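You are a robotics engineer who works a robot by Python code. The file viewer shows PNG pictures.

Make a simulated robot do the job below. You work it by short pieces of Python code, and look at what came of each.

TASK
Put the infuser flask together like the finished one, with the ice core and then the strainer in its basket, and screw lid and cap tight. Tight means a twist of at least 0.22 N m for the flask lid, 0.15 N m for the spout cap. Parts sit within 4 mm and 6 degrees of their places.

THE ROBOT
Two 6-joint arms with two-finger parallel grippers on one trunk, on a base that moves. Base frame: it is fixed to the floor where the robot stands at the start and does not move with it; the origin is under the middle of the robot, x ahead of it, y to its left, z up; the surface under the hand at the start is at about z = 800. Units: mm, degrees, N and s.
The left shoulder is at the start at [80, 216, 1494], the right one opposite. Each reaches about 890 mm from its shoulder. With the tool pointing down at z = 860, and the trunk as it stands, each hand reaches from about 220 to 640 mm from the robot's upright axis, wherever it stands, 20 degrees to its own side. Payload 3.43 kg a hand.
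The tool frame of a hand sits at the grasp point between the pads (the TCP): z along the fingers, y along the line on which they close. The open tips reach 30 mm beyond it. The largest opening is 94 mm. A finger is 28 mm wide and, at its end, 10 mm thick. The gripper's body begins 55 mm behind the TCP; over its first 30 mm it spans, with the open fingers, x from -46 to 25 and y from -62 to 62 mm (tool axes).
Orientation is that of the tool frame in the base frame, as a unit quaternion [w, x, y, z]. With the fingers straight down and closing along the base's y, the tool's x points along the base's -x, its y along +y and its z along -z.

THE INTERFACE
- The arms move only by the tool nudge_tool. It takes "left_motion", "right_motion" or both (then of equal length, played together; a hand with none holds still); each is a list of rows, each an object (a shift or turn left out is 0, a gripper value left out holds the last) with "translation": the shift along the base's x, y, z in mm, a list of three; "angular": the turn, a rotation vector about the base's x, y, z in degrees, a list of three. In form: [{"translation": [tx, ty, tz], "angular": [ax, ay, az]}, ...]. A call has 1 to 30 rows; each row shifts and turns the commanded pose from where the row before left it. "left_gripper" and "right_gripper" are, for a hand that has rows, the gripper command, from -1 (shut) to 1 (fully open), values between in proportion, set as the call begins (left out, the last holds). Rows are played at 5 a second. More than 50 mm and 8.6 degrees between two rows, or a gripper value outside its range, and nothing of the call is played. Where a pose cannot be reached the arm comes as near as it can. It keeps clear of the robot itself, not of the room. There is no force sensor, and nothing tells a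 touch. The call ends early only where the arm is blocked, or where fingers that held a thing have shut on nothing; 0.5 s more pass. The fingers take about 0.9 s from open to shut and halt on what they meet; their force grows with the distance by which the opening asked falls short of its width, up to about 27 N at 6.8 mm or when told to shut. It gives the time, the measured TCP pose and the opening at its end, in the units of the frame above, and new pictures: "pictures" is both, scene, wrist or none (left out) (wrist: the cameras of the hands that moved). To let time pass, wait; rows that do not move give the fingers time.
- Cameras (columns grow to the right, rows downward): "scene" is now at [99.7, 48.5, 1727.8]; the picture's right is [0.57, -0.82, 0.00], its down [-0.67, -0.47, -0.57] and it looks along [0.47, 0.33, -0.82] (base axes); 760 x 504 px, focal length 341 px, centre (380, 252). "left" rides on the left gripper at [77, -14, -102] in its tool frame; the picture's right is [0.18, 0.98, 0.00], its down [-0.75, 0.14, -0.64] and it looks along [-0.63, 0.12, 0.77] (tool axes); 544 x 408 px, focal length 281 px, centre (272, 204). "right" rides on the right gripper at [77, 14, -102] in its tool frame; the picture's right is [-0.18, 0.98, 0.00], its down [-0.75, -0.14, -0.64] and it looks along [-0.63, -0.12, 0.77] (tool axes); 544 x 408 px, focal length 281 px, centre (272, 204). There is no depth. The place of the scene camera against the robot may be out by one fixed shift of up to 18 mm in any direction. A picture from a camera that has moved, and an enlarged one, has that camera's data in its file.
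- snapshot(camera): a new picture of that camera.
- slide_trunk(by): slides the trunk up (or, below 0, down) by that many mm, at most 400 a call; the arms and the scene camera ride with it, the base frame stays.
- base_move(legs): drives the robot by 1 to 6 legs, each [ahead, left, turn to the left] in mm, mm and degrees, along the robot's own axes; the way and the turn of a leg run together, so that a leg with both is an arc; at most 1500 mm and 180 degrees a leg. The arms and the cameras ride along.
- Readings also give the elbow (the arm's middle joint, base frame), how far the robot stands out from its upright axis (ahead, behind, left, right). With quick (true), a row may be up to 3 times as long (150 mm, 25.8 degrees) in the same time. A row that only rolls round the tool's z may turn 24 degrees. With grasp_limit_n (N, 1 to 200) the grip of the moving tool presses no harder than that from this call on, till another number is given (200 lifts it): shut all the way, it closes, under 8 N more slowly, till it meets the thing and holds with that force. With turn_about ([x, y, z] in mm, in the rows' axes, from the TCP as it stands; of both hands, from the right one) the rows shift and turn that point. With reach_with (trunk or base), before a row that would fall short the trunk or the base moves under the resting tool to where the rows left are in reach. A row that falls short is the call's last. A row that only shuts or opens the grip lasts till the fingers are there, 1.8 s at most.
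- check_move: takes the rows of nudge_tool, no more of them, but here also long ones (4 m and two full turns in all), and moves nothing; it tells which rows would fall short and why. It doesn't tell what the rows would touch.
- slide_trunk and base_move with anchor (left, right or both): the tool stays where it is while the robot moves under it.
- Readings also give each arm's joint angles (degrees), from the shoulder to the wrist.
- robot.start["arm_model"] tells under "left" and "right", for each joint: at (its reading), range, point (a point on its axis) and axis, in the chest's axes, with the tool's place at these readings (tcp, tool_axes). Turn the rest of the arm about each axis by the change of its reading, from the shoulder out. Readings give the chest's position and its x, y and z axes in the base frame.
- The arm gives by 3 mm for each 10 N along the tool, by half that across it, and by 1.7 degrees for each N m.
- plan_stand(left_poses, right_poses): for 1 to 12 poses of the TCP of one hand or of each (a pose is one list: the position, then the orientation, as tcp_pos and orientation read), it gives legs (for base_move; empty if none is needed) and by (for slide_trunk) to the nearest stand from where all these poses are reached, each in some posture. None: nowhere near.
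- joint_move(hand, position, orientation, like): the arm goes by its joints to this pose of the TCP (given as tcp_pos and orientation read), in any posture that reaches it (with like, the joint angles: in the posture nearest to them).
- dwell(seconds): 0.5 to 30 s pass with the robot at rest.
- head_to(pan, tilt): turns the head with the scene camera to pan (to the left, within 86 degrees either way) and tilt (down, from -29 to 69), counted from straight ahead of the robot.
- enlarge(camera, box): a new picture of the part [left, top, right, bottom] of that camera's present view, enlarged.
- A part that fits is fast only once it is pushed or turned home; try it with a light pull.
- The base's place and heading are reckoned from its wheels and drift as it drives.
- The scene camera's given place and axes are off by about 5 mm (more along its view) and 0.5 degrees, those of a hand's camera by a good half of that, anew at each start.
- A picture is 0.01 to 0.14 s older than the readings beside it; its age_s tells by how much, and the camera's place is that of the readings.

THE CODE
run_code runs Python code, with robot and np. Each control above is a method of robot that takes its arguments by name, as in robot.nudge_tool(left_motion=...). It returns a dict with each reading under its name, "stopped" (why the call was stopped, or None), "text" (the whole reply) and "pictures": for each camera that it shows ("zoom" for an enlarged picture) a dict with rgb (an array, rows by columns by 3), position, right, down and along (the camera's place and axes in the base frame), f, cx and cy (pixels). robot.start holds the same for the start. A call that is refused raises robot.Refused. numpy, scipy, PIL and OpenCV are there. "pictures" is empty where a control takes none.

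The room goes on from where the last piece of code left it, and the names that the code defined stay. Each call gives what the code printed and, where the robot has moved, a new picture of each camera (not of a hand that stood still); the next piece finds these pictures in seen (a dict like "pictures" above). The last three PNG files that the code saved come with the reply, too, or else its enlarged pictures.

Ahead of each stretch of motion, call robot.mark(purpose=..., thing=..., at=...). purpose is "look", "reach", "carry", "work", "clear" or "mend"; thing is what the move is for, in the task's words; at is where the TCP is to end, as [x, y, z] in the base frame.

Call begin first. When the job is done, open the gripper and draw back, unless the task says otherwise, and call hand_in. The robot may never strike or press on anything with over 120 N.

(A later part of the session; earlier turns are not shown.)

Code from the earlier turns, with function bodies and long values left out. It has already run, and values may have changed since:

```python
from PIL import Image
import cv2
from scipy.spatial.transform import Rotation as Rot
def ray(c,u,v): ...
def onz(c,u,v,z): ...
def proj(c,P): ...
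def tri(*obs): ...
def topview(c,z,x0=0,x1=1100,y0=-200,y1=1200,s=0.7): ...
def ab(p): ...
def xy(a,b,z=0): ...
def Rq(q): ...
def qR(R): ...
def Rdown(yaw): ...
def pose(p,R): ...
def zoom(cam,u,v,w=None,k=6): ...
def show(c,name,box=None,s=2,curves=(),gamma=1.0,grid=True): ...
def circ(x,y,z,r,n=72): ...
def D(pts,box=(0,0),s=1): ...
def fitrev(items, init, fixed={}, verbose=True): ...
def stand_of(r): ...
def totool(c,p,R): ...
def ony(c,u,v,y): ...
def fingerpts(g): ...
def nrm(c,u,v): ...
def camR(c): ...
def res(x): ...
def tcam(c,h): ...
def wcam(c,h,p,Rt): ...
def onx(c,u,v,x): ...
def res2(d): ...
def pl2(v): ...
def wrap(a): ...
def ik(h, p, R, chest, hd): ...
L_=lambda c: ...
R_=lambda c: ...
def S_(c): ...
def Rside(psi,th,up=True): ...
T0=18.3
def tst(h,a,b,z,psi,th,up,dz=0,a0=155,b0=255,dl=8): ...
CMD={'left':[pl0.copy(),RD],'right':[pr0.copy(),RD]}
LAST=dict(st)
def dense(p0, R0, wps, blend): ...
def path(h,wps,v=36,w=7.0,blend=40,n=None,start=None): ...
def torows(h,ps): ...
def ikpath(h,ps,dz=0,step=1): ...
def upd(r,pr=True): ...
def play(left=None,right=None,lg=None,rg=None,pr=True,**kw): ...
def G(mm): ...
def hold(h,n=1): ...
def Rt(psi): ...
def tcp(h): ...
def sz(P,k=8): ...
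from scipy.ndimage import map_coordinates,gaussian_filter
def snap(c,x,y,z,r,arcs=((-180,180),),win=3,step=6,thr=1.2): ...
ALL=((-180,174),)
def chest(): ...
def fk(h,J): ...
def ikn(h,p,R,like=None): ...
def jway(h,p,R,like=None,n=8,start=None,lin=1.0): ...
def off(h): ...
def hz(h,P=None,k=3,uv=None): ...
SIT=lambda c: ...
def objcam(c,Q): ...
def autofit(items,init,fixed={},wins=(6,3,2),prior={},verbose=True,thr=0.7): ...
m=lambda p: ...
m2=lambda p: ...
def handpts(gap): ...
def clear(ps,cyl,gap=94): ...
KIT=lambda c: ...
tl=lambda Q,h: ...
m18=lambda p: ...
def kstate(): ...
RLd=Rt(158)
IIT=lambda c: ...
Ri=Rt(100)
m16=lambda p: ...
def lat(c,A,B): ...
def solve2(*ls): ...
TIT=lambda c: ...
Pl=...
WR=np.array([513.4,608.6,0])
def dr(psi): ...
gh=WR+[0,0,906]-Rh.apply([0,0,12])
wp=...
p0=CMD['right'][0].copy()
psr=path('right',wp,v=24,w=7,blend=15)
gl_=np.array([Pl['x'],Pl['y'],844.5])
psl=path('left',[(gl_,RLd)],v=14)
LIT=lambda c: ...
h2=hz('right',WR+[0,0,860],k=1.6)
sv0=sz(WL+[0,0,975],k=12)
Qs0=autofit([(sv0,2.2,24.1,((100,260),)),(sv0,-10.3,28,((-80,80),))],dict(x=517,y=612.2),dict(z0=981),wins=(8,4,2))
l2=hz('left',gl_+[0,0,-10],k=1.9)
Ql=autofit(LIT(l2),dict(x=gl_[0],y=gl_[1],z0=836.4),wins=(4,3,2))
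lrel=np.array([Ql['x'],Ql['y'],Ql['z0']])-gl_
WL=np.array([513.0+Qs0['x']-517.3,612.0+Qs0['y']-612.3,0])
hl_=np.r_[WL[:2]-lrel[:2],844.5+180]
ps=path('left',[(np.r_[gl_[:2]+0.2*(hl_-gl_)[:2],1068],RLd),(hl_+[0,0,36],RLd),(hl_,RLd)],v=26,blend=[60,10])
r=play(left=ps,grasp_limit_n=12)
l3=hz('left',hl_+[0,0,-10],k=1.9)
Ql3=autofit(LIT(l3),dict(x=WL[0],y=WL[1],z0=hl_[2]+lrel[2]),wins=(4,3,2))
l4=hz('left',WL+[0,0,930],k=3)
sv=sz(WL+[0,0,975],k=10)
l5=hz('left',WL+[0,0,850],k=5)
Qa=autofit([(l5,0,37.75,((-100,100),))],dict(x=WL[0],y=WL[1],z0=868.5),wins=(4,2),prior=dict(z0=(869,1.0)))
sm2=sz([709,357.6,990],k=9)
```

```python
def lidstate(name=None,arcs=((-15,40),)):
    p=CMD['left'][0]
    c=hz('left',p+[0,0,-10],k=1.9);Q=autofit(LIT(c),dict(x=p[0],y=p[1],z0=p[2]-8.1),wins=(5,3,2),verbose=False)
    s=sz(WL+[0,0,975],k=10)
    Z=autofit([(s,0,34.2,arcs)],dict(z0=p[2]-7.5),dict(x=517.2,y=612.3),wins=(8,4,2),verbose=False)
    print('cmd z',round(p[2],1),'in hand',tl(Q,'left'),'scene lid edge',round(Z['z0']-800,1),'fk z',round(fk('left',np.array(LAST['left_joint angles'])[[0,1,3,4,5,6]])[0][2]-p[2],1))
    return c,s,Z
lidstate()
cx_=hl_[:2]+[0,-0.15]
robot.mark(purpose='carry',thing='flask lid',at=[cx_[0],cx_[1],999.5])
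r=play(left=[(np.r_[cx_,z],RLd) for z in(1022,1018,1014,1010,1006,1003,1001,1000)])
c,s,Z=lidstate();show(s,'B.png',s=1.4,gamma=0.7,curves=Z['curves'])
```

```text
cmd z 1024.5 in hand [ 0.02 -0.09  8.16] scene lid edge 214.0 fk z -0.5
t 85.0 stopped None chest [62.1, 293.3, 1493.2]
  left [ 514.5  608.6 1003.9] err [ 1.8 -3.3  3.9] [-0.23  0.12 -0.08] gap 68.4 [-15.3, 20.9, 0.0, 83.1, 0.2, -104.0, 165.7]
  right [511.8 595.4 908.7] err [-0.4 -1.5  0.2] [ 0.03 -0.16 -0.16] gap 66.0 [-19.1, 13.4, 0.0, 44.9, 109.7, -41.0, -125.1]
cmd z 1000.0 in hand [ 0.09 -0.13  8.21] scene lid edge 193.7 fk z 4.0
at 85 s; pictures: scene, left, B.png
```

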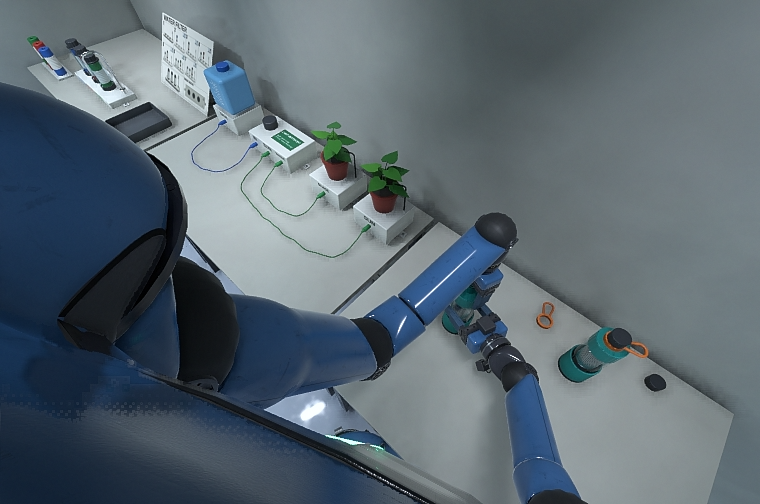

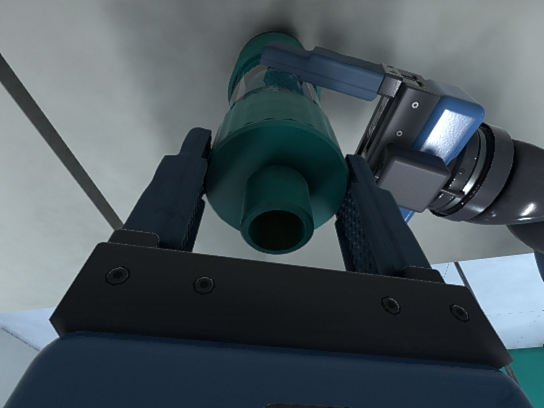

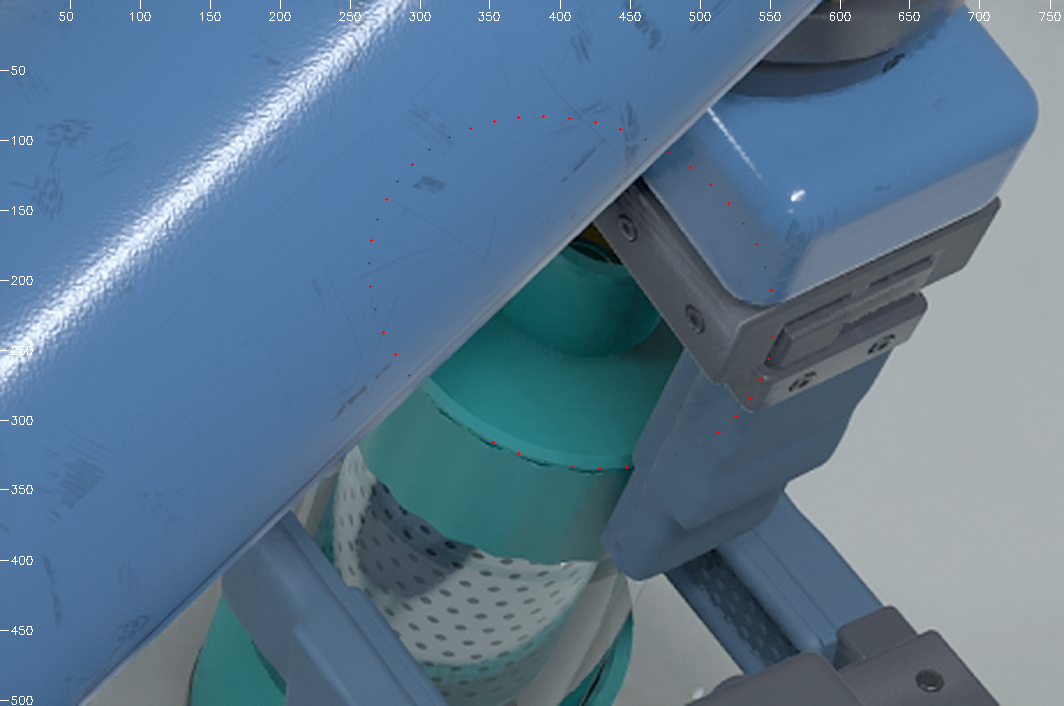

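```python
SREF={k:np.array(sv0[k]) for k in('position','right','down','along')}
def sz(P,k=8):
    c0=dict(SREF,f=340.9,cx=380.,cy=252.)
    return dict(zoom('scene',*proj(c0,P)[0],k=k),**SREF)
def turn(h,deg,dz=0,step=16):
    # clockwise seen from above; z moves ride on short rows
    p,R=CMD[h];p=p.copy();out=[];nz=0 if abs(dz)<1e-6 else max(1,int(np.ceil(abs(dz)/0.8)))
    nz=min(nz,max(1,int(abs(deg)//8))) if nz else 0
    a=min(8,abs(deg)/max(nz,1));rest=abs(deg)-a*nz;nr=int(np.ceil(rest/step-1e-6));seq=[(rest/nr,0)]*nr if nr else []
    for i in range(nz): seq.insert(int(round(i*(nr+nz)/nz)),(a,dz/nz))
    for d,z in seq:
        p=p+[0,0,z];R=Rot.from_euler('z',-np.sign(deg)*d,degrees=True)*R;out.append((p,R))
    return out
def ribs(c,h='left'):
    # unwrap the lid's ribbed edge in the tool frame
    t=tcam(c,h);a=np.radians(np.arange(-55,55.1,0.25));rows=[]
    for dz in np.arange(5,50,0.5):
        uv=proj(t,np.stack([34.2*np.cos(a),34.2*np.sin(a),np.full(a.size,dz)],1))-0.5
        rows.append(np.stack([map_coordinates(c['rgb'][...,k].astype(float),[uv[:,1],uv[:,0]],order=1) for k in range(3)],1))
    return np.array(rows)
def yawerr(h):
    J=np.array(LAST[h+'_joint angles'])[[0,1,3,4,5,6]];return round(float(np.degrees((fk(h,J)[1]*CMD[h][1].inv()).as_rotvec()[2])),2)
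def ribshow(L,name):
    Image.fromarray(np.vstack([np.clip(x/x.mean()*110,0,255) for x in L]).astype(np.uint8)).resize((882,130*len(L))).save(name)
c,s,Z=lidstate();RB=[ribs(c)];rb0=hz('right',uv=(272,180),k=2.5);print(yawerr('left'))
robot.mark(purpose='work',thing='flask lid',at=[cx_[0],cx_[1],995.5])
r=play(left=turn('left',150,dz=0,step=15));TOT=150
c,s,Z=lidstate(arcs=((-15,15),));RB.append(ribs(c));print(yawerr('left'));ribshow(RB,'A.png')
show(s,'B.png',s=1.2,gamma=0.7,curves=Z['curves'])
rb1=hz('right',uv=(272,180),k=2.5);Image.fromarray(np.hstack([rb0['rgb'],rb1['rgb']])).save('C.png')
```

```text
cmd z 1000.0 in hand [ 0.09 -0.13  8.22] scene lid edge 194.2 fk z 4.0
-0.12
t 87.4 stopped None chest [62.3, 292.6, 1493.5]
  left [ 511.7  610.9 1002.1] err [-1.  -1.   2.1] [-0.03  0.11  0.19] gap 68.4 [-15.4, 20.8, 0.0, 83.0, 0.0, -103.8, 15.9]
  right [511.9 595.5 908.8] err [-0.3 -1.4  0.3] [-0.25  0.02 -0.24] gap 66.0 [-19.2, 13.3, 0.0, 45.2, 109.5, -40.7, -124.8]
cmd z 1000.0 in hand [ 0.31 -0.09  7.94] scene lid edge 192.7 fk z 2.9
0.02
at 87 s; pictures: scene, left, A.png, B.png, C.png
```

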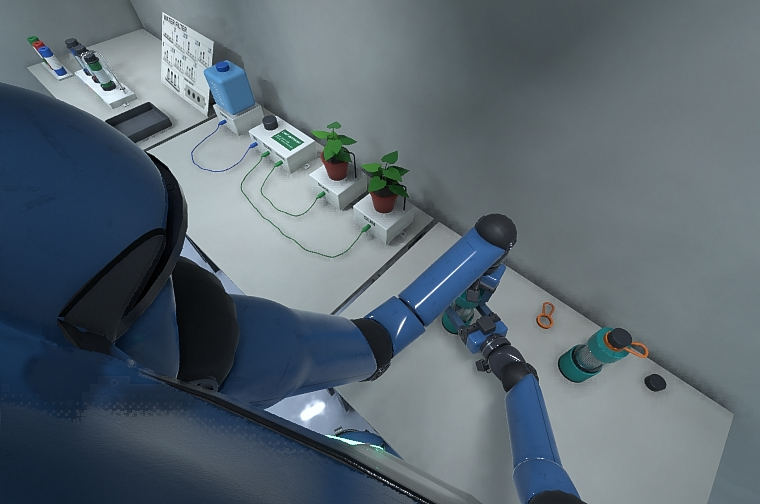

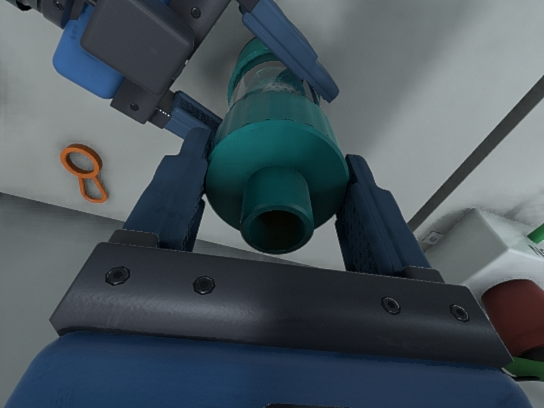

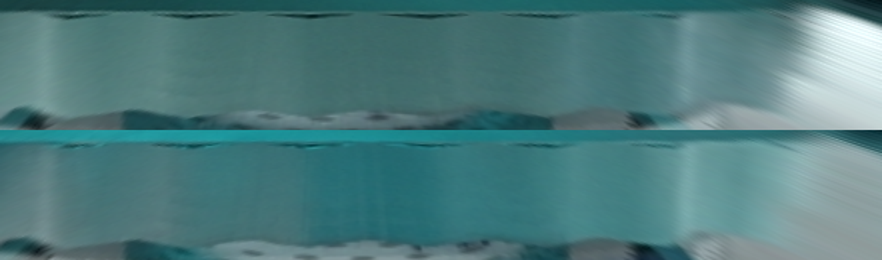

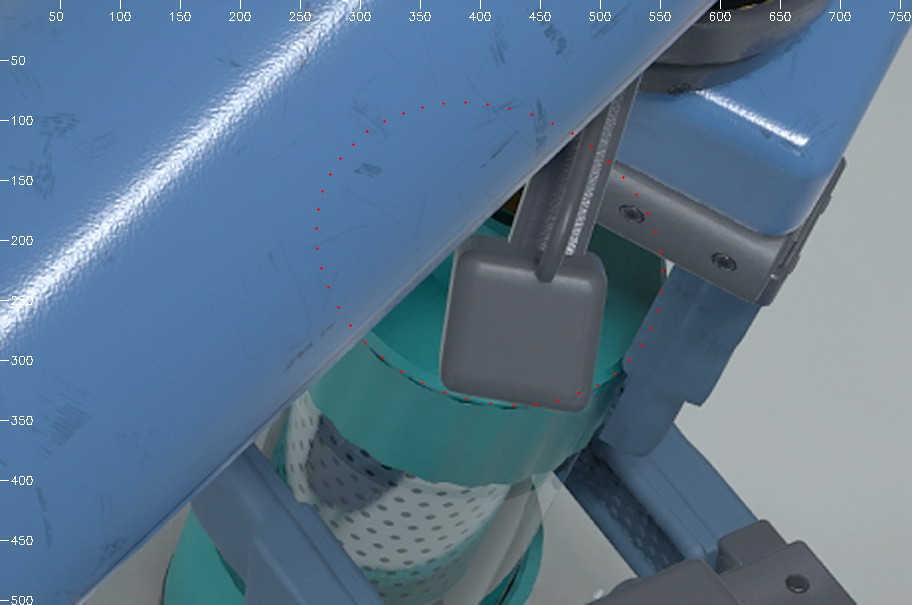

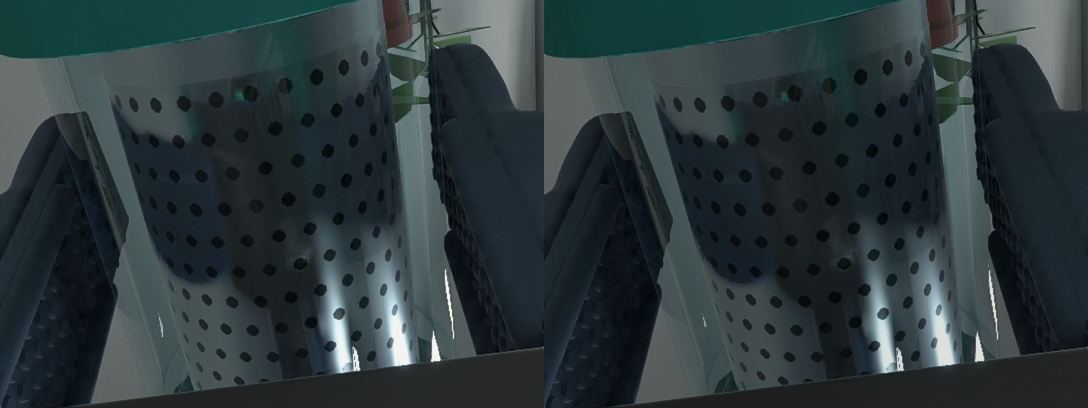

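```python
def phase(x):
    g=x[4:18].mean(2);p=g.min(0)/np.median(g[9:],axis=0);p=np.clip(p,0,1.05)[60:-60];a=np.arange(-55,55.1,0.25)[60:-60]
    p=p-gaussian_filter(p,40);return round(float(np.degrees(np.angle(np.sum(-p*np.exp(1j*np.radians(a*24)))))/24),1)
print([phase(x) for x in RB])
def lidturn(steps):
    global TOT
    for d,dz in steps:
        r=play(left=turn('left',d,dz=dz,step=15),pr=False);TOT+=d
        c,s,Z=lidstate(arcs=((-15,25),));RB.append(ribs(c));ye=yawerr('left')
        print('   total',TOT,'J7',r['left_joint angles'][6],'yaw lag',ye,np.degrees((tcp('left')[1]*CMD['left'][1].inv()).as_rotvec()),'right',yawerr('right'),'rib phase',phase(RB[-1]),'gap',r['left_finger_gap'])
        if ye>0.6 or abs((phase(RB[-1])-phase(RB[-2])+7.5)%15-7.5)>1.5: print('resistance');break
    ribshow(RB[-4:],'A.png');show(s,'B.png',s=1.2,gamma=0.7,curves=Z['curves'])
    rb1=hz('right',uv=(272,180),k=2.5);Image.fromarray(np.hstack([rb0['rgb'],rb1['rgb']])).save('C.png')
lidturn([(100,0),(41,-0.5),(41,-0.4)])
```

```text
[-1.3, -1.5]
cmd z 1000.0 in hand [-0.07  0.06  8.55] scene lid edge 191.2 fk z 1.8
   total 250 J7 -84.2 yaw lag 0.01 [ 0.    0.   -0.04] right -0.24 rib phase -1.5 gap 68.4
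cmd z 999.5 in hand [0.17 0.06 8.11] scene lid edge 190.6 fk z 1.1
   total 291 J7 -125.4 yaw lag -0.2 [-0.16  0.03 -0.11] right -0.19 rib phase -1.5 gap 68.4
cmd z 999.1 in hand [ 0.03 -0.03  8.33] scene lid edge 190.2 fk z 1.3
   total 332 J7 -166.3 yaw lag -0.12 [-0.11 -0.02 -0.06] right -0.19 rib phase -1.3 gap 68.4
at 91 s; pictures: scene, left, A.png, B.png, C.png
```

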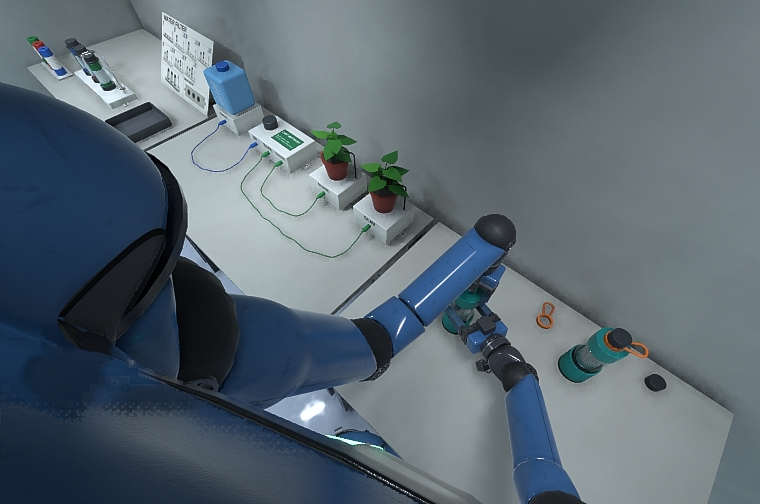

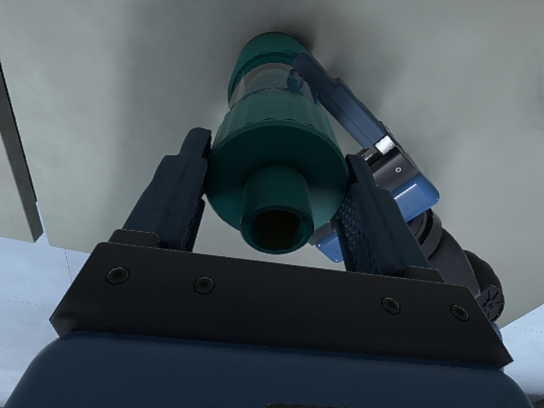

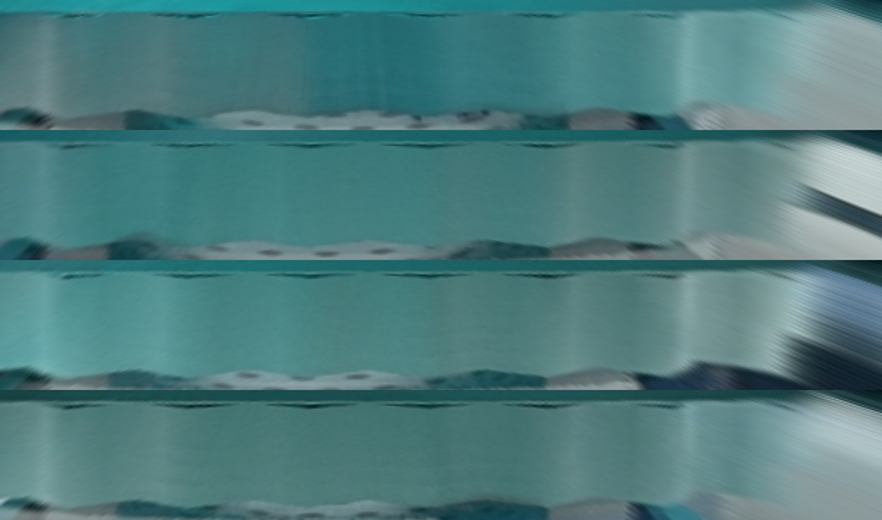

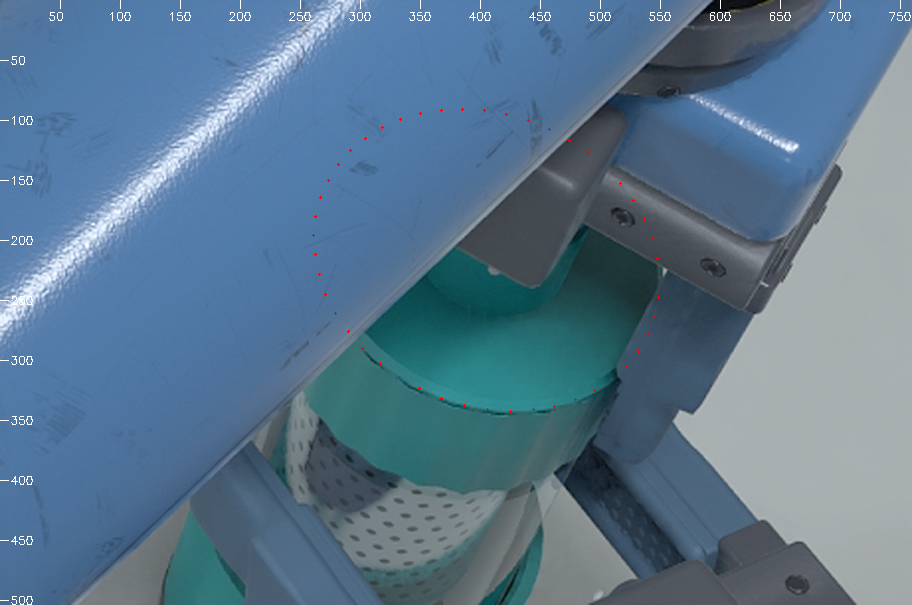

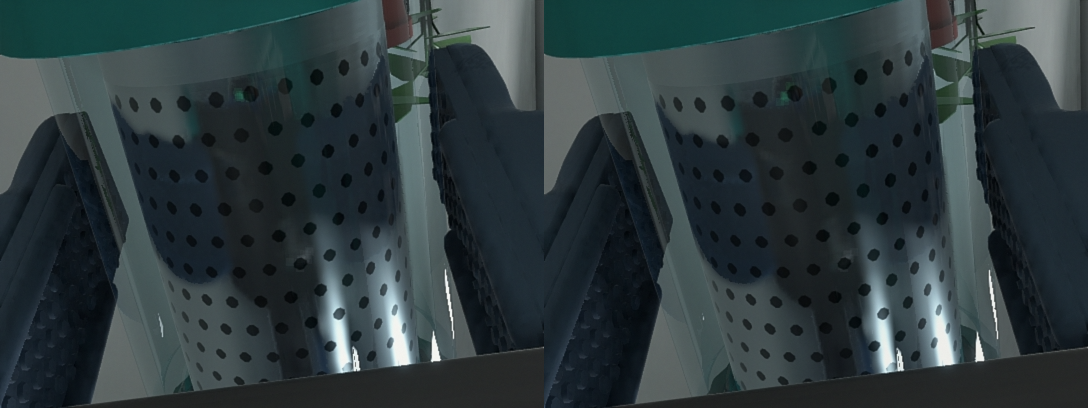

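```python
robot.mark(purpose='work',thing='flask lid',at=[cx_[0],cx_[1],996])
r=play(left=hold('left'),lg=G(80),pr=False);print(r['left_finger_gap']);assert r['left_finger_gap']>75
r=play(left=turn('left',-330,step=22),pr=False)
r=play(left=hold('left'),lg=-1,grasp_limit_n=12)
c,s,Z=lidstate(arcs=((-15,25),));RB.append(ribs(c));print(phase(RB[-1]),yawerr('left'))
lidturn([(83,-1.5),(68,-0.8),(53,-0.6),(38,-0.4),(38,-0.4),(38,-0.4)])
```

```text
79.9
t 97.0 stopped None chest [63.4, 293.7, 1493.5]
  left [ 512.1  610.3 1000.8] err [-0.6 -1.6  1.7] [-0.23  0.01 -0.03] gap 68.7 [-15.2, 20.6, 0.0, 82.8, 0.3, -103.6, 163.8]
  right [511.9 595.4 908.7] err [-0.3 -1.5  0.2] [-0.14 -0.07 -0.  ] gap 66.0 [-19.2, 13.2, 0.0, 45.3, 109.4, -40.9, -124.8]
cmd z 999.1 in hand [ 1.12 -0.06  8.04] scene lid edge 190.3 fk z 1.0
-1.1 0.06
cmd z 997.6 in hand [1.39 0.07 7.89] scene lid edge 189.3 fk z 2.0
   total 415 J7 80.6 yaw lag -0.11 [-0.17  0.32 -0.  ] right -0.3 rib phase -0.7 gap 68.8
cmd z 996.8 in hand [ 2.34 -0.43  4.84] scene lid edge 188.5 fk z 1.7
   total 483 J7 12.8 yaw lag -0.03 [ 0.18  0.27 -0.12] right -0.28 rib phase -1.0 gap 68.8
cmd z 996.2 in hand [1.01 0.01 7.71] scene lid edge 187.6 fk z 1.9
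   total 536 J7 -39.8 yaw lag 0.35 [ 0.08 -0.14  0.27] right -0.63 rib phase -3.5 gap 68.8
resistance
at 101 s; pictures: scene, left, A.png, B.png, C.png
```

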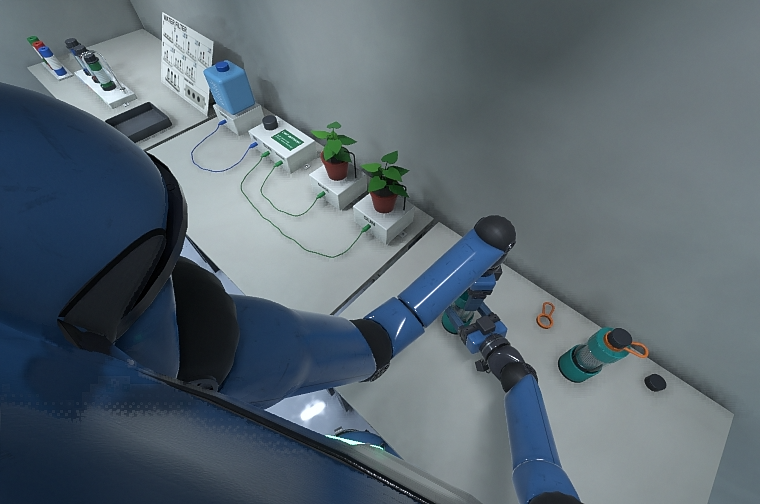

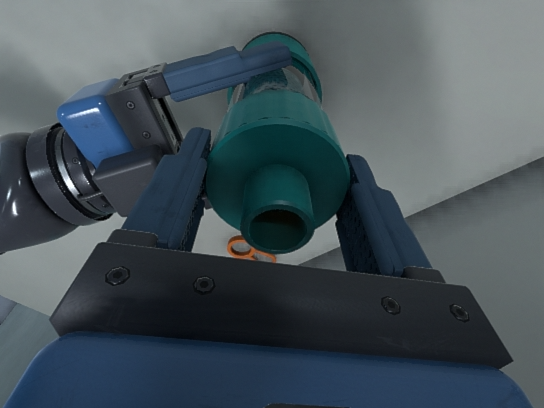

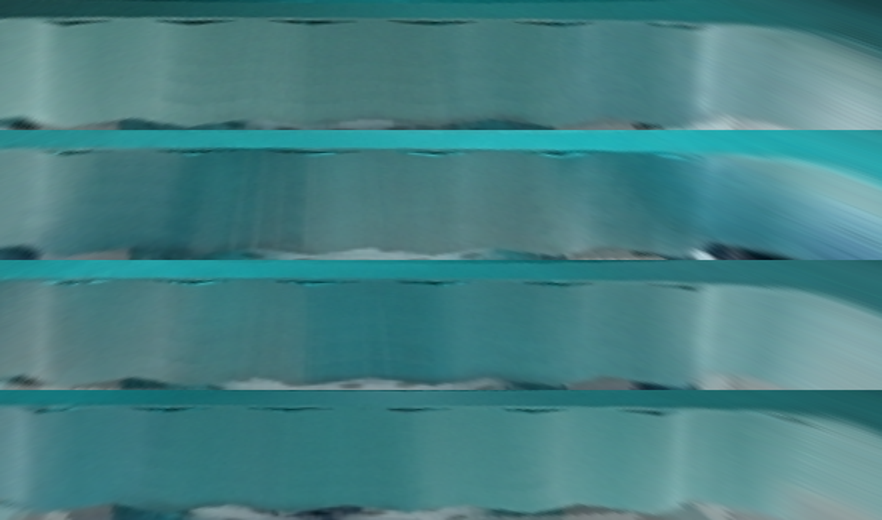

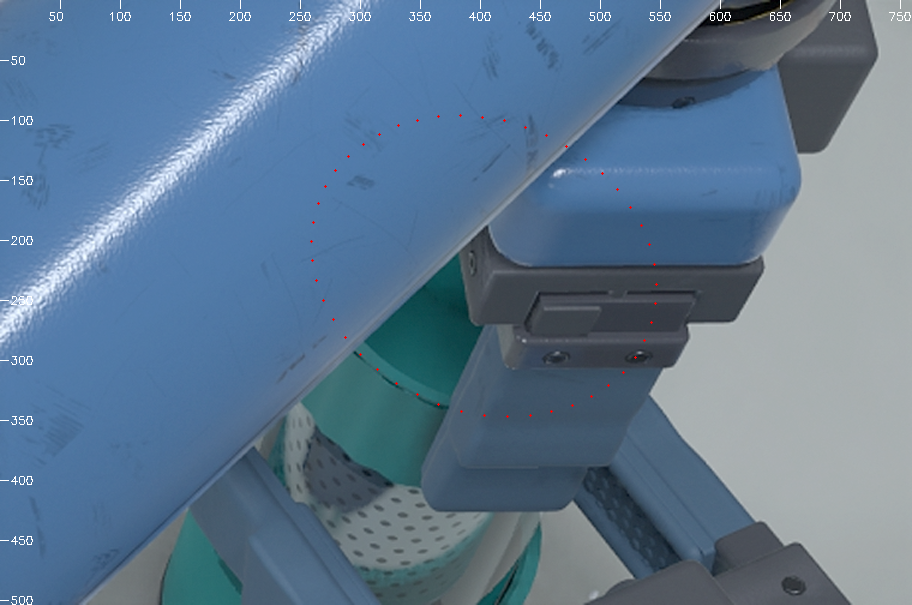

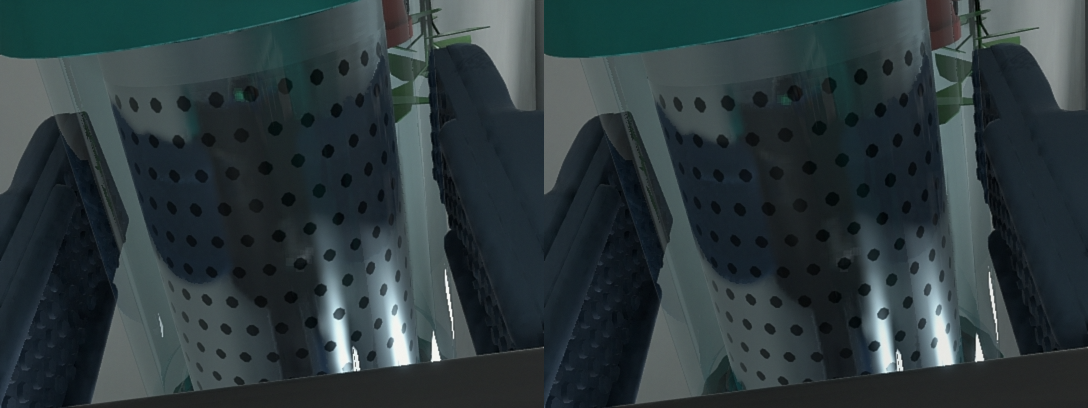

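```python
bg0=hz('right',uv=(430,45),k=4)
r=play(left=hold('left',2)+turn('left',10,step=2.5),lg=-1,grasp_limit_n=22);TOT+=10
c,s,Z=lidstate(arcs=((-15,15),));RB.append(ribs(c))
print('lag',yawerr('left'),'right',yawerr('right'),'phase',phase(RB[-1]));ribshow(RB[-3:],'A.png')
rb2=hz('right',uv=(272,180),k=2.5);Image.fromarray(np.hstack([rb0['rgb'],rb2['rgb']])).save('C.png')
bg1=hz('right',uv=(430,45),k=4)
gr_=lambda c:cv2.cvtColor(np.ascontiguousarray(c['rgb']),cv2.COLOR_RGB2GRAY).astype(np.float32)
print(cv2.phaseCorrelate(gr_(bg0),gr_(bg1)),bg0['f'])
```

```text
t 102.7 stopped None chest [63.2, 293.6, 1493.4]
  left [512.8 609.9 998.6] err [ 0.1 -2.   2.4] [0.   0.   1.06] gap 68.3 [-15.3, 20.6, 0.0, 82.3, 0.0, -103.0, -49.1]
  right [511.4 596.  908.8] err [-0.8 -0.9  0.3] [-0.19 -0.01 -1.1 ] gap 66.0 [-19.6, 12.8, 0.0, 46.0, 110.1, -39.6, -124.8]
cmd z 996.2 in hand [0.72 0.01 7.76] scene lid edge 188.1 fk z 1.0
lag 1.13 right -1.08 phase -5.0
((8.313353894449278, -1.242154682899269), 0.7106319616851493) 1125.8
at 103 s; pictures: scene, left, A.png, C.png
```

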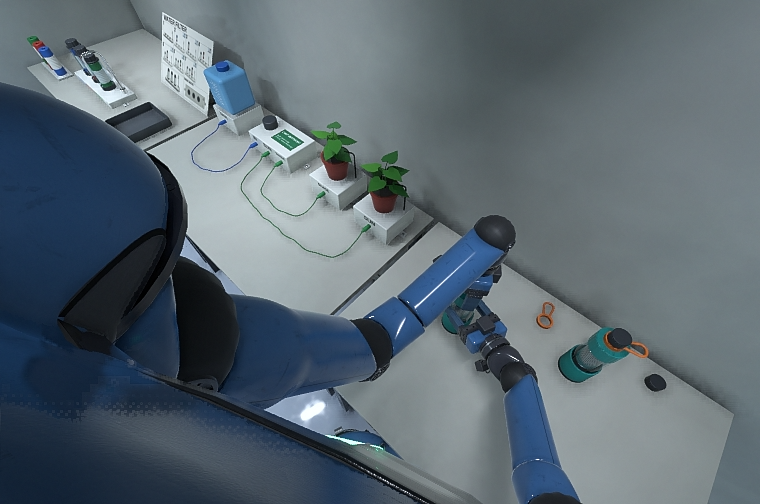

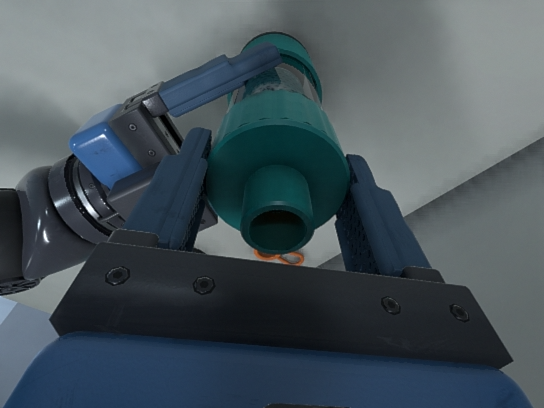

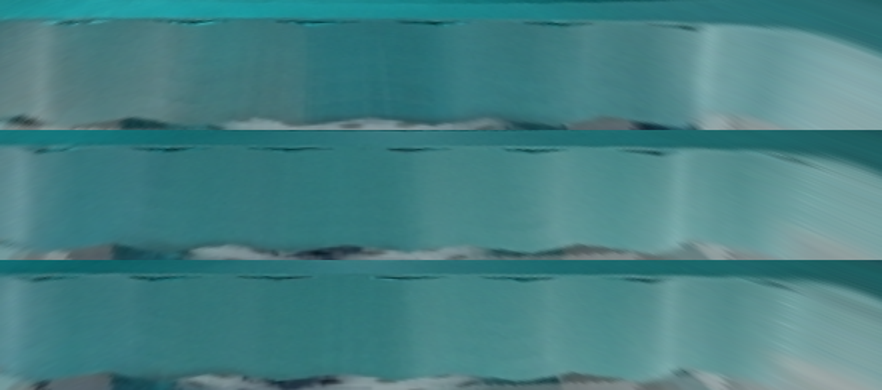

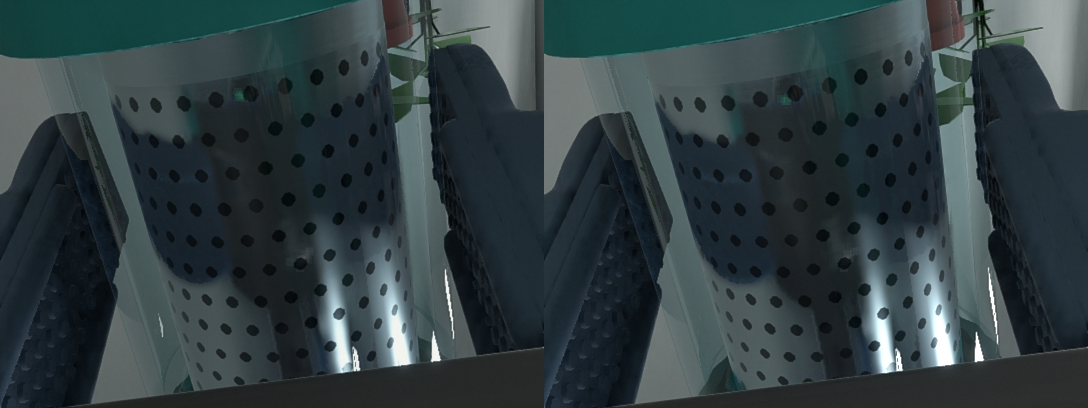

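```python
so=sz([745,495,805],k=14);show(so,'A.png',s=1.2,gamma=0.8,curves=[circ(737,488,809.4,21.5,24)])
Qo=autofit([(so,9.4,21.5,((90,150),(210,270))),(so,0,21.5,((-70,70),)),(so,0,15.7,((130,230),))],dict(x=737,y=488),dict(z0=800),wins=(16,8,4,2))
sc2=sz([857,226,810],k=16)
Qc=autofit([(sc2,'h',19.8,((90,270),)),(sc2,0,19.8,((-70,70),))],dict(x=857,y=226,h=20),dict(z0=800),wins=(24,12,4,2));show(sc2,'B.png',s=1.2,gamma=0.7,curves=Qc['curves'])
LO=np.array([Qo['x']-3.3,Qo['y']-3,0]);CP=np.array([Qc['x']-3.3,Qc['y']-3,0]);MO=np.array([706,354.6,0]);print(ab(LO),ab(CP),ab(MO))
Ro=Rt(18)
wpr=[(gh-62*dr(66)+[0,0,6],Rside(64+T0,20,False)),(xy(690,285,985),Rside(45+T0,58,False)),(LO+[0,0,1060],Ro)]
psr=path('right',wpr,v=32,w=7.5,blend=[25,50])
Rhl=Rside(-40+T0,14,False);ghl=WL+[0,0,905]-Rhl.apply([0,0,12])
park=WL-120*dr(-40)+[0,0,1100]
pl_=CMD['left'][0]
psl=path('left',[(pl_+[0,0,58],CMD['left'][1]),(park,Rside(-42+T0,55,False))],v=26,w=6,blend=20)
ikpath('right',psr,step=3);ikpath('left',psl,step=3)
FL=dict(flask=(*WR[:2],34.5,990),spout=(*WR[:2],15,1016),model=(*MO[:2],34.5,990),mcap=(*MO[:2],22,1023))
print(clear(psr,FL,94),clear(psl,FL,84),clear([(LO+[0,0,z],Ro) for z in range(830,1060,10)],FL,60))
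n=max(len(psr),len(psl))
print(robot.check_move(right_motion=torows('right',psr+[psr[-1]]*(n-len(psr))),left_motion=torows('left',psl+[psl[-1]]*(n-len(psl))))['text'])
```

```text
{'x': 737.37, 'y': 489.41} mad 0.06 [26, 29, 21]
{'x': 855.74, 'y': 229.49, 'h': 19.2} mad 0.089 [31, 25]
[849.67 231.32] [880.44 -52.63] [781.64 114.99]
0 [ -18.   11.   50.  105.  -40. -120.] m47 dJ5 tcp [669. 396.] 910 wrist [587. 214.] 957
3 [-14.  -1.  77.  64. -39. -77.] m65 dJ18 tcp [656. 338.] 927 wrist [568. 178.] 1020
6 [-15.   0.  92.  25. -55. -36.] m54 dJ10 tcp [677. 306.] 962 wrist [590. 193.] 1108
9 [-15.  11.  92.   9. -78. -18.] m36 dJ7 tcp [718. 276.] 998 wrist [651. 214.] 1181
12 [-11.  30.  73.   3. -93.  -8.] m22 dJ8 tcp [795. 250.] 1034 wrist [764. 227.] 1236
15 [ -9.  49.  45.  -0. -94.  -1.] m21 dJ6 tcp [850. 231.] 1060 wrist [850. 231.] 1265
0 [ -15.   21.   83.    0. -104.  -50.] m10 dJ1 tcp [679. 420.] 1005 wrist [679. 420.] 1210
3 [ -13.   19.   96.    3. -112.  -50.] m3 dJ6 tcp [668. 429.] 1059 wrist [659. 440.] 1264
6 [  -3.    8.  113.   15. -108.  -47.] m7 dJ5 tcp [629. 462.] 1079 wrist [581. 511.] 1273
9 [   8.   -1.  123.   28. -102.  -48.] m13 dJ3 tcp [592. 493.] 1098 wrist [509. 569.] 1269
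10 [  10.   -2.  124.   30. -101.  -48.] m14 dJ1 tcp [587. 497.] 1100 wrist [500. 576.] 1268
{'flask': 12.5, 'spout': 32.0, 'model': 53.7, 'mcap': 57.2} {'flask': 5.5, 'spout': 25.0, 'model': 248.6, 'mcap': 250.8} {'flask': 158.8, 'spout': 178.3, 'model': 19.2, 'mcap': 31.7}
every row is in reach
at 103 s; pictures: scene, A.png, B.png
```

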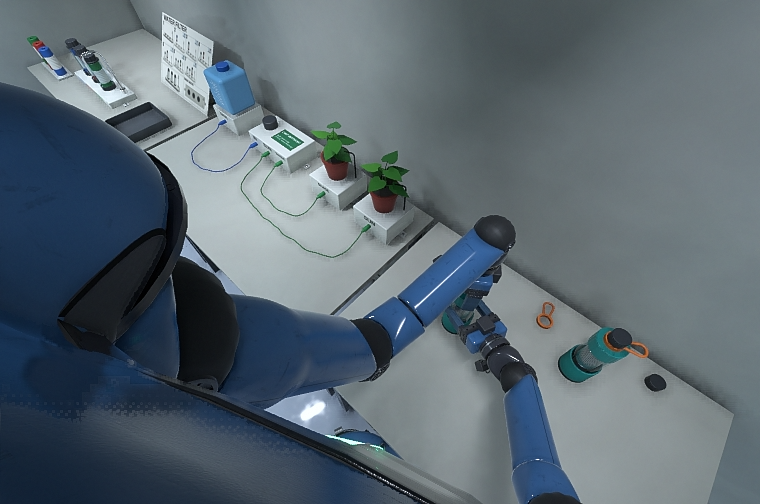

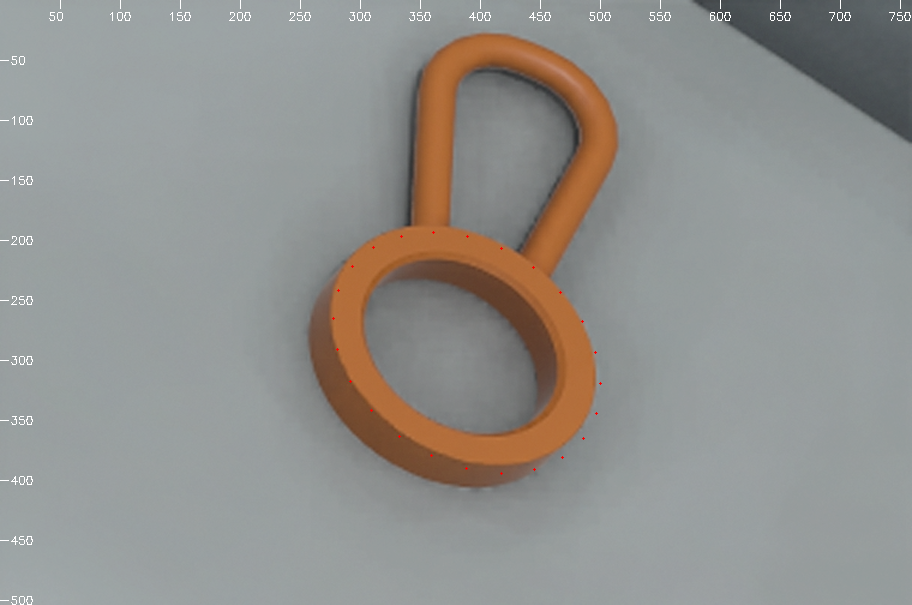

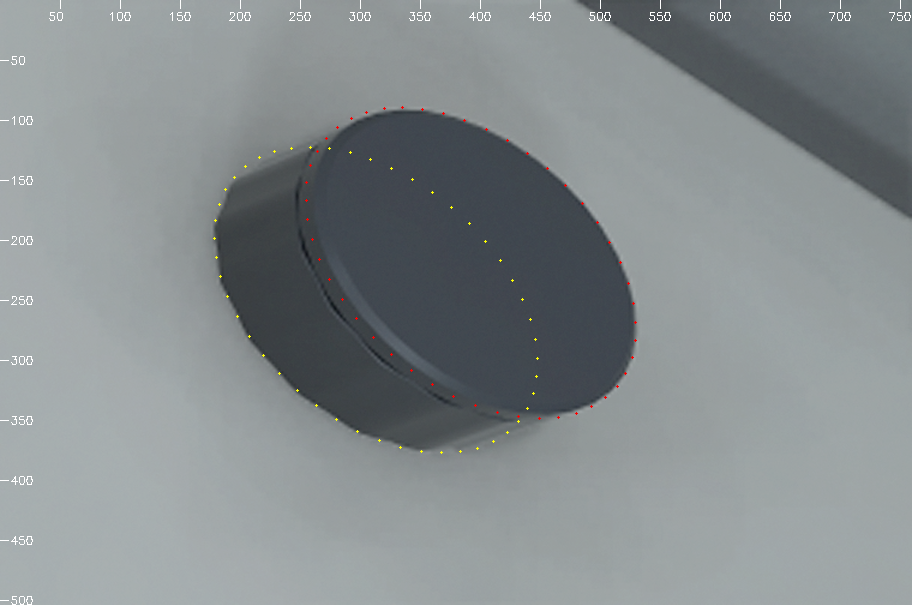

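```python
a1=onz(so,430/1.2,225/1.2,805);a2=onz(so,541/1.2,265/1.2,805);a3=onz(so,440/1.2,100/1.2,805);a4=onz(so,597/1.2,160/1.2,805)
dv=(a3+a4)/2-[Qo['x'],Qo['y'],805];hd_=np.degrees(np.arctan2(dv[1],dv[0]))-T0;print('handle',hd_)
robot.mark(purpose='clear',thing='flask lid',at=park.tolist())
r=play(left=hold('left'),lg=1,pr=False);assert r['left_finger_gap']>90
psl=path('left',[(pl_+[0,0,58],CMD['left'][1]),(park,Rside(-42+T0,55,False))],v=26,w=6,blend=16)
r=play(left=psl[:6],right=hold('right',6),rg=1,pr=False);assert r['right_finger_gap']>90
robot.mark(purpose='reach',thing='carry loop',at=(LO+[0,0,831]).tolist())
r=play(left=psl[6:],right=psr)
def trunk(by):
    z0=LAST['chest position'][2];r=robot.slide_trunk(by=by);dz=r['chest position'][2]-z0
    for h in CMD: CMD[h][0]=CMD[h][0]+[0,0,by if abs(dz-by)<4 else dz]
    print('trunk',dz,r['trunk travel left (down, up)']);upd(r)
    if r['stopped']: raise RuntimeError(r['stopped'])
trunk(-185)
o1_=hz('right',LO+[0,0,805]+12*dr(18),k=2.6);show(o1_,'A.png',s=2,gamma=0.7,curves=[circ(*LO[:2],809,21.5,24)])
sv0=sz(WL+[0,0,985],k=10);show(sv0,'B.png',s=1.4,gamma=0.7)
```

```text
handle 13.45116159032219
t 109.1 stopped None chest [63.7, 294.0, 1493.4]
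  left [ 402.4  654.7 1101.1] err [ 1.  -1.8  1.1] [ 0.42 -0.03  0.12] gap 94.3 [9.2, -2.5, 0.0, 124.9, 29.6, -100.6, -47.5]
  right [ 734.4  485.5 1060.7] err [ 0.3 -0.9  0.7] [-0.04  0.11  0.06] gap 94.1 [-9.0, 48.2, 0.0, 45.7, 0.1, -94.0, -1.5]
trunk -184.4000000000001 [-640.0, 200.0]
t 111.9 stopped None chest [64.6, 294.1, 1309.0]
  left [402.8 654.8 916.9] err [ 1.4 -1.7  1.9] [ 0.42 -0.03  0.12] gap 94.3 [9.1, -2.3, 0.0, 124.9, 29.6, -100.8, -47.4]
  right [733.4 486.4 874.8] err [-0.7 -0.  -0.2] [0.07 0.14 0.06] gap 94.1 [-9.0, 48.2, 0.0, 45.8, 0.1, -94.0, -1.5]
at 112 s; pictures: scene, right, left, A.png, B.png
```

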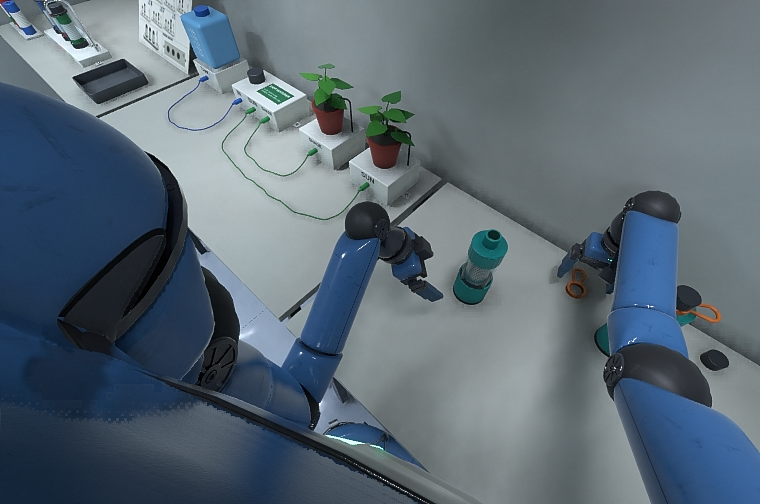

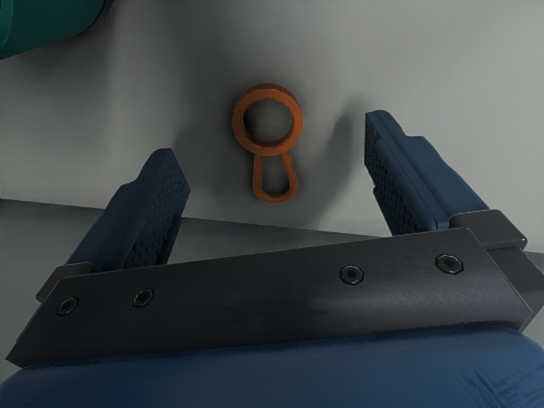

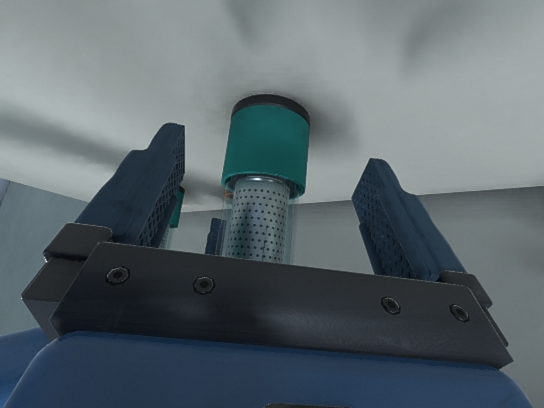

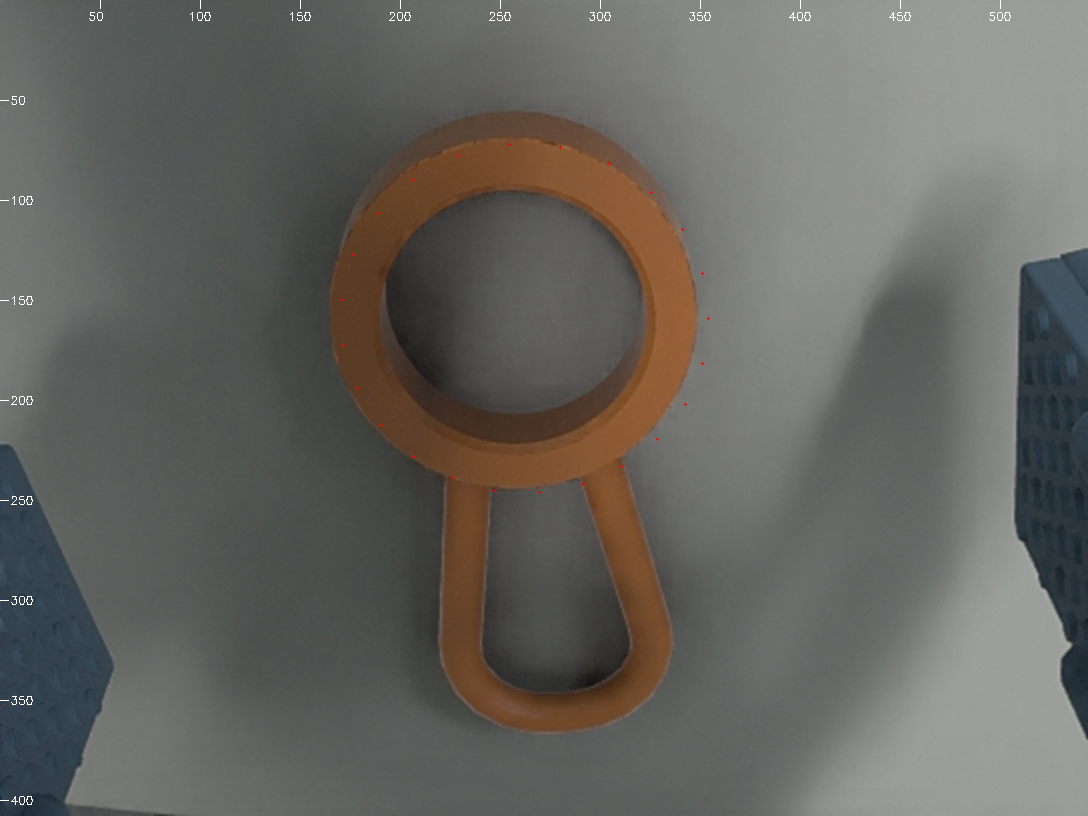

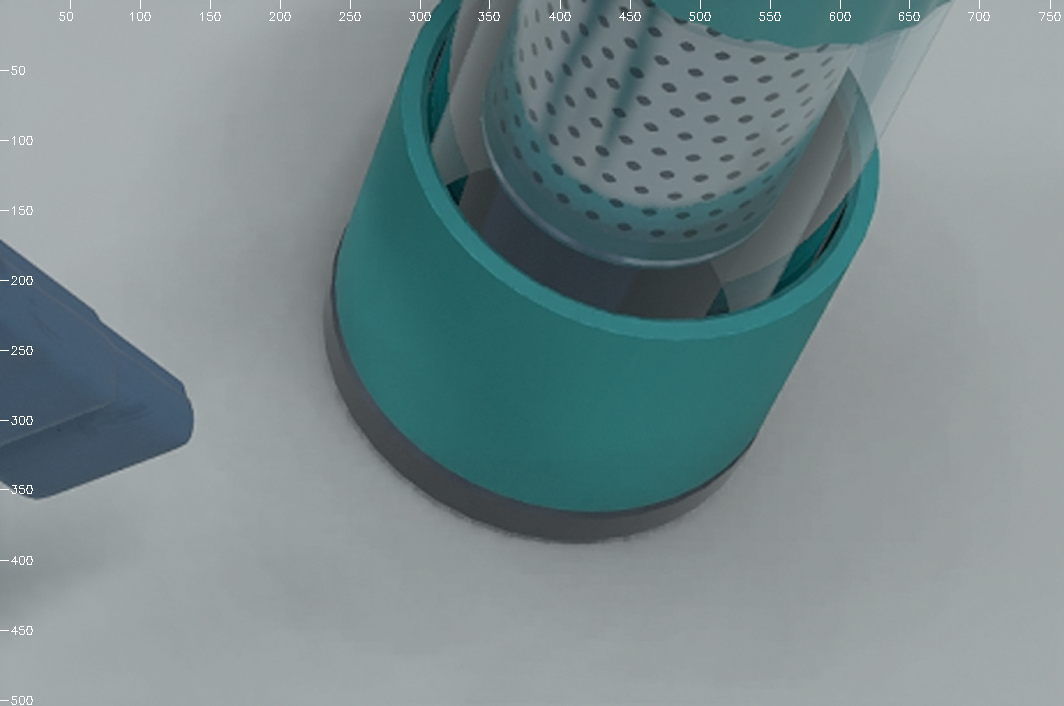

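```python
TZ=lambda:15-LAST['trunk travel left (down, up)'][1]
def sz(P,k=8):
    S=dict(SREF);S['position']=SREF['position']+[0,0,TZ()]
    c0=dict(S,f=340.9,cx=380.,cy=252.)
    return dict(zoom('scene',*proj(c0,P)[0],k=k),**S)
P=fitrev([(o1_,m2([(330,315),(385,188),(512,138),(642,188),(697,315),(645,440),(515,489),(385,440)]),0,21.45)],dict(x=LO[0],y=LO[1],z0=809))
Po=autofit([(o1_,0,21.45,((80,145),(215,280),(-60,60))),(o1_,'zb',21.45,((-55,55),)),(o1_,'zb','ri',((125,235),)),(o1_,'zi','ri',((-70,70),))],{**P,'zb':-9.5,'ri':15.5,'zi':-1},wins=(3,2,2))
zt=Po['z0']+Po['zb'];print('table',zt)
go_=np.array([Po['x'],Po['y'],0.5*(zt+800)+32.0]);Ro=Rt(15)
robot.mark(purpose='reach',thing='carry loop',at=go_.tolist())
ps=path('right',[(go_,Ro)],v=11);ikpath('right',ps,step=9)
r=play(right=ps,rg=G(58))
OIT=lambda c:[(c,0,21.45,((-50,50),(172,188))),(c,Po['zb'],21.45,((-50,50),)),(c,Po['zb'],Po['ri'],((130,230),)),(c,Po['zi'],Po['ri'],((-70,70),))]
o2_=hz('right',go_+[0,0,-24],k=2.6);Qo2=autofit(OIT(o2_),{k:Po[k] for k in('x','y','z0')},wins=(6,3,2));t_=tl(Qo2,'right');print(t_)
show(o2_,'A.png',s=1.6,gamma=0.7,curves=Qo2['curves'])
if abs(t_[1])<2 and abs(t_[0])<3 and 20.5<t_[2]<24:
    r=play(right=hold('right'),rg=-1,grasp_limit_n=14)
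    o2_=hz('right',go_+[0,0,-24],k=2.6);Qo2=autofit(OIT(o2_),{k:Qo2[k] for k in('x','y','z0')},wins=(5,3,2));print(tl(Qo2,'right'))
    show(o2_,'A.png',s=1.6,gamma=0.7,curves=Qo2['curves'])
sv0=sz(WL+[0,0,995],k=10)
Qs0=autofit([(sv0,28.15,11.45,ALL),(sv0,0,34.2,((90,140),(220,270)))],dict(x=517.2,y=612.3),dict(z0=988),wins=(10,5,2));show(sv0,'B.png',s=1.4,gamma=0.7,curves=Qs0['curves'])
```

```text
{'x': 733.8, 'y': 484.8, 'z0': 809.9} rms 0.11
{'x': 733.92, 'y': 484.79, 'z0': 809.53, 'zb': -9.15, 'ri': 15.75, 'zi': -0.31} mad 0.049 [53, 23, 23, 29]
table 800.3740697574494
0 [ -9.  48.  45.   0. -93.  -1.] m21 dJ0 tcp [850. 231.] 871 wrist [850. 231.] 1076
5 [ -9.  50.  35.   0. -85.   1.] m30 dJ1 tcp [849. 230.] 832 wrist [849. 230.] 1037
t 113.5 stopped None chest [64.9, 294.3, 1309.0]
  left [402.6 653.9 916.4] err [ 1.2 -2.6  1.4] [ 0.42 -0.03  0.12] gap 94.3 [9.1, -2.4, 0.0, 124.9, 29.6, -100.7, -47.4]
  right [734.3 484.1 831. ] err [ 0.4 -0.7 -1.2] [-0.1   0.33  0.05] gap 58.0 [-8.8, 50.1, 0.0, 34.5, 0.1, -84.9, 1.2]
{'x': 732.75, 'y': 486.11, 'z0': 810.02} mad 0.057 [24, 21, 21, 27]
[ 0.25  1.75 22.16]
t 114.9 stopped None chest [64.7, 294.2, 1309.0]
  left [402.5 653.9 916.4] err [ 1.1 -2.6  1.4] [ 0.42 -0.03  0.12] gap 94.3 [9.1, -2.4, 0.0, 124.9, 29.6, -100.7, -47.4]
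  right [734.  484.4 831. ] err [ 0.1 -0.4 -1.2] [-0.36  0.01 -0.06] gap 42.2 [-8.9, 49.9, 0.0, 34.9, -0.2, -84.9, 1.5]
{'x': 733.55, 'y': 484.7, 'z0': 809.77} mad 0.061 [16, 21, 21, 25]
[ 0.36  0.13 22.42]
{'x': 517.07, 'y': 612.21} mad 0.056 [71, 22]
at 115 s; pictures: scene, right, A.png, B.png
```

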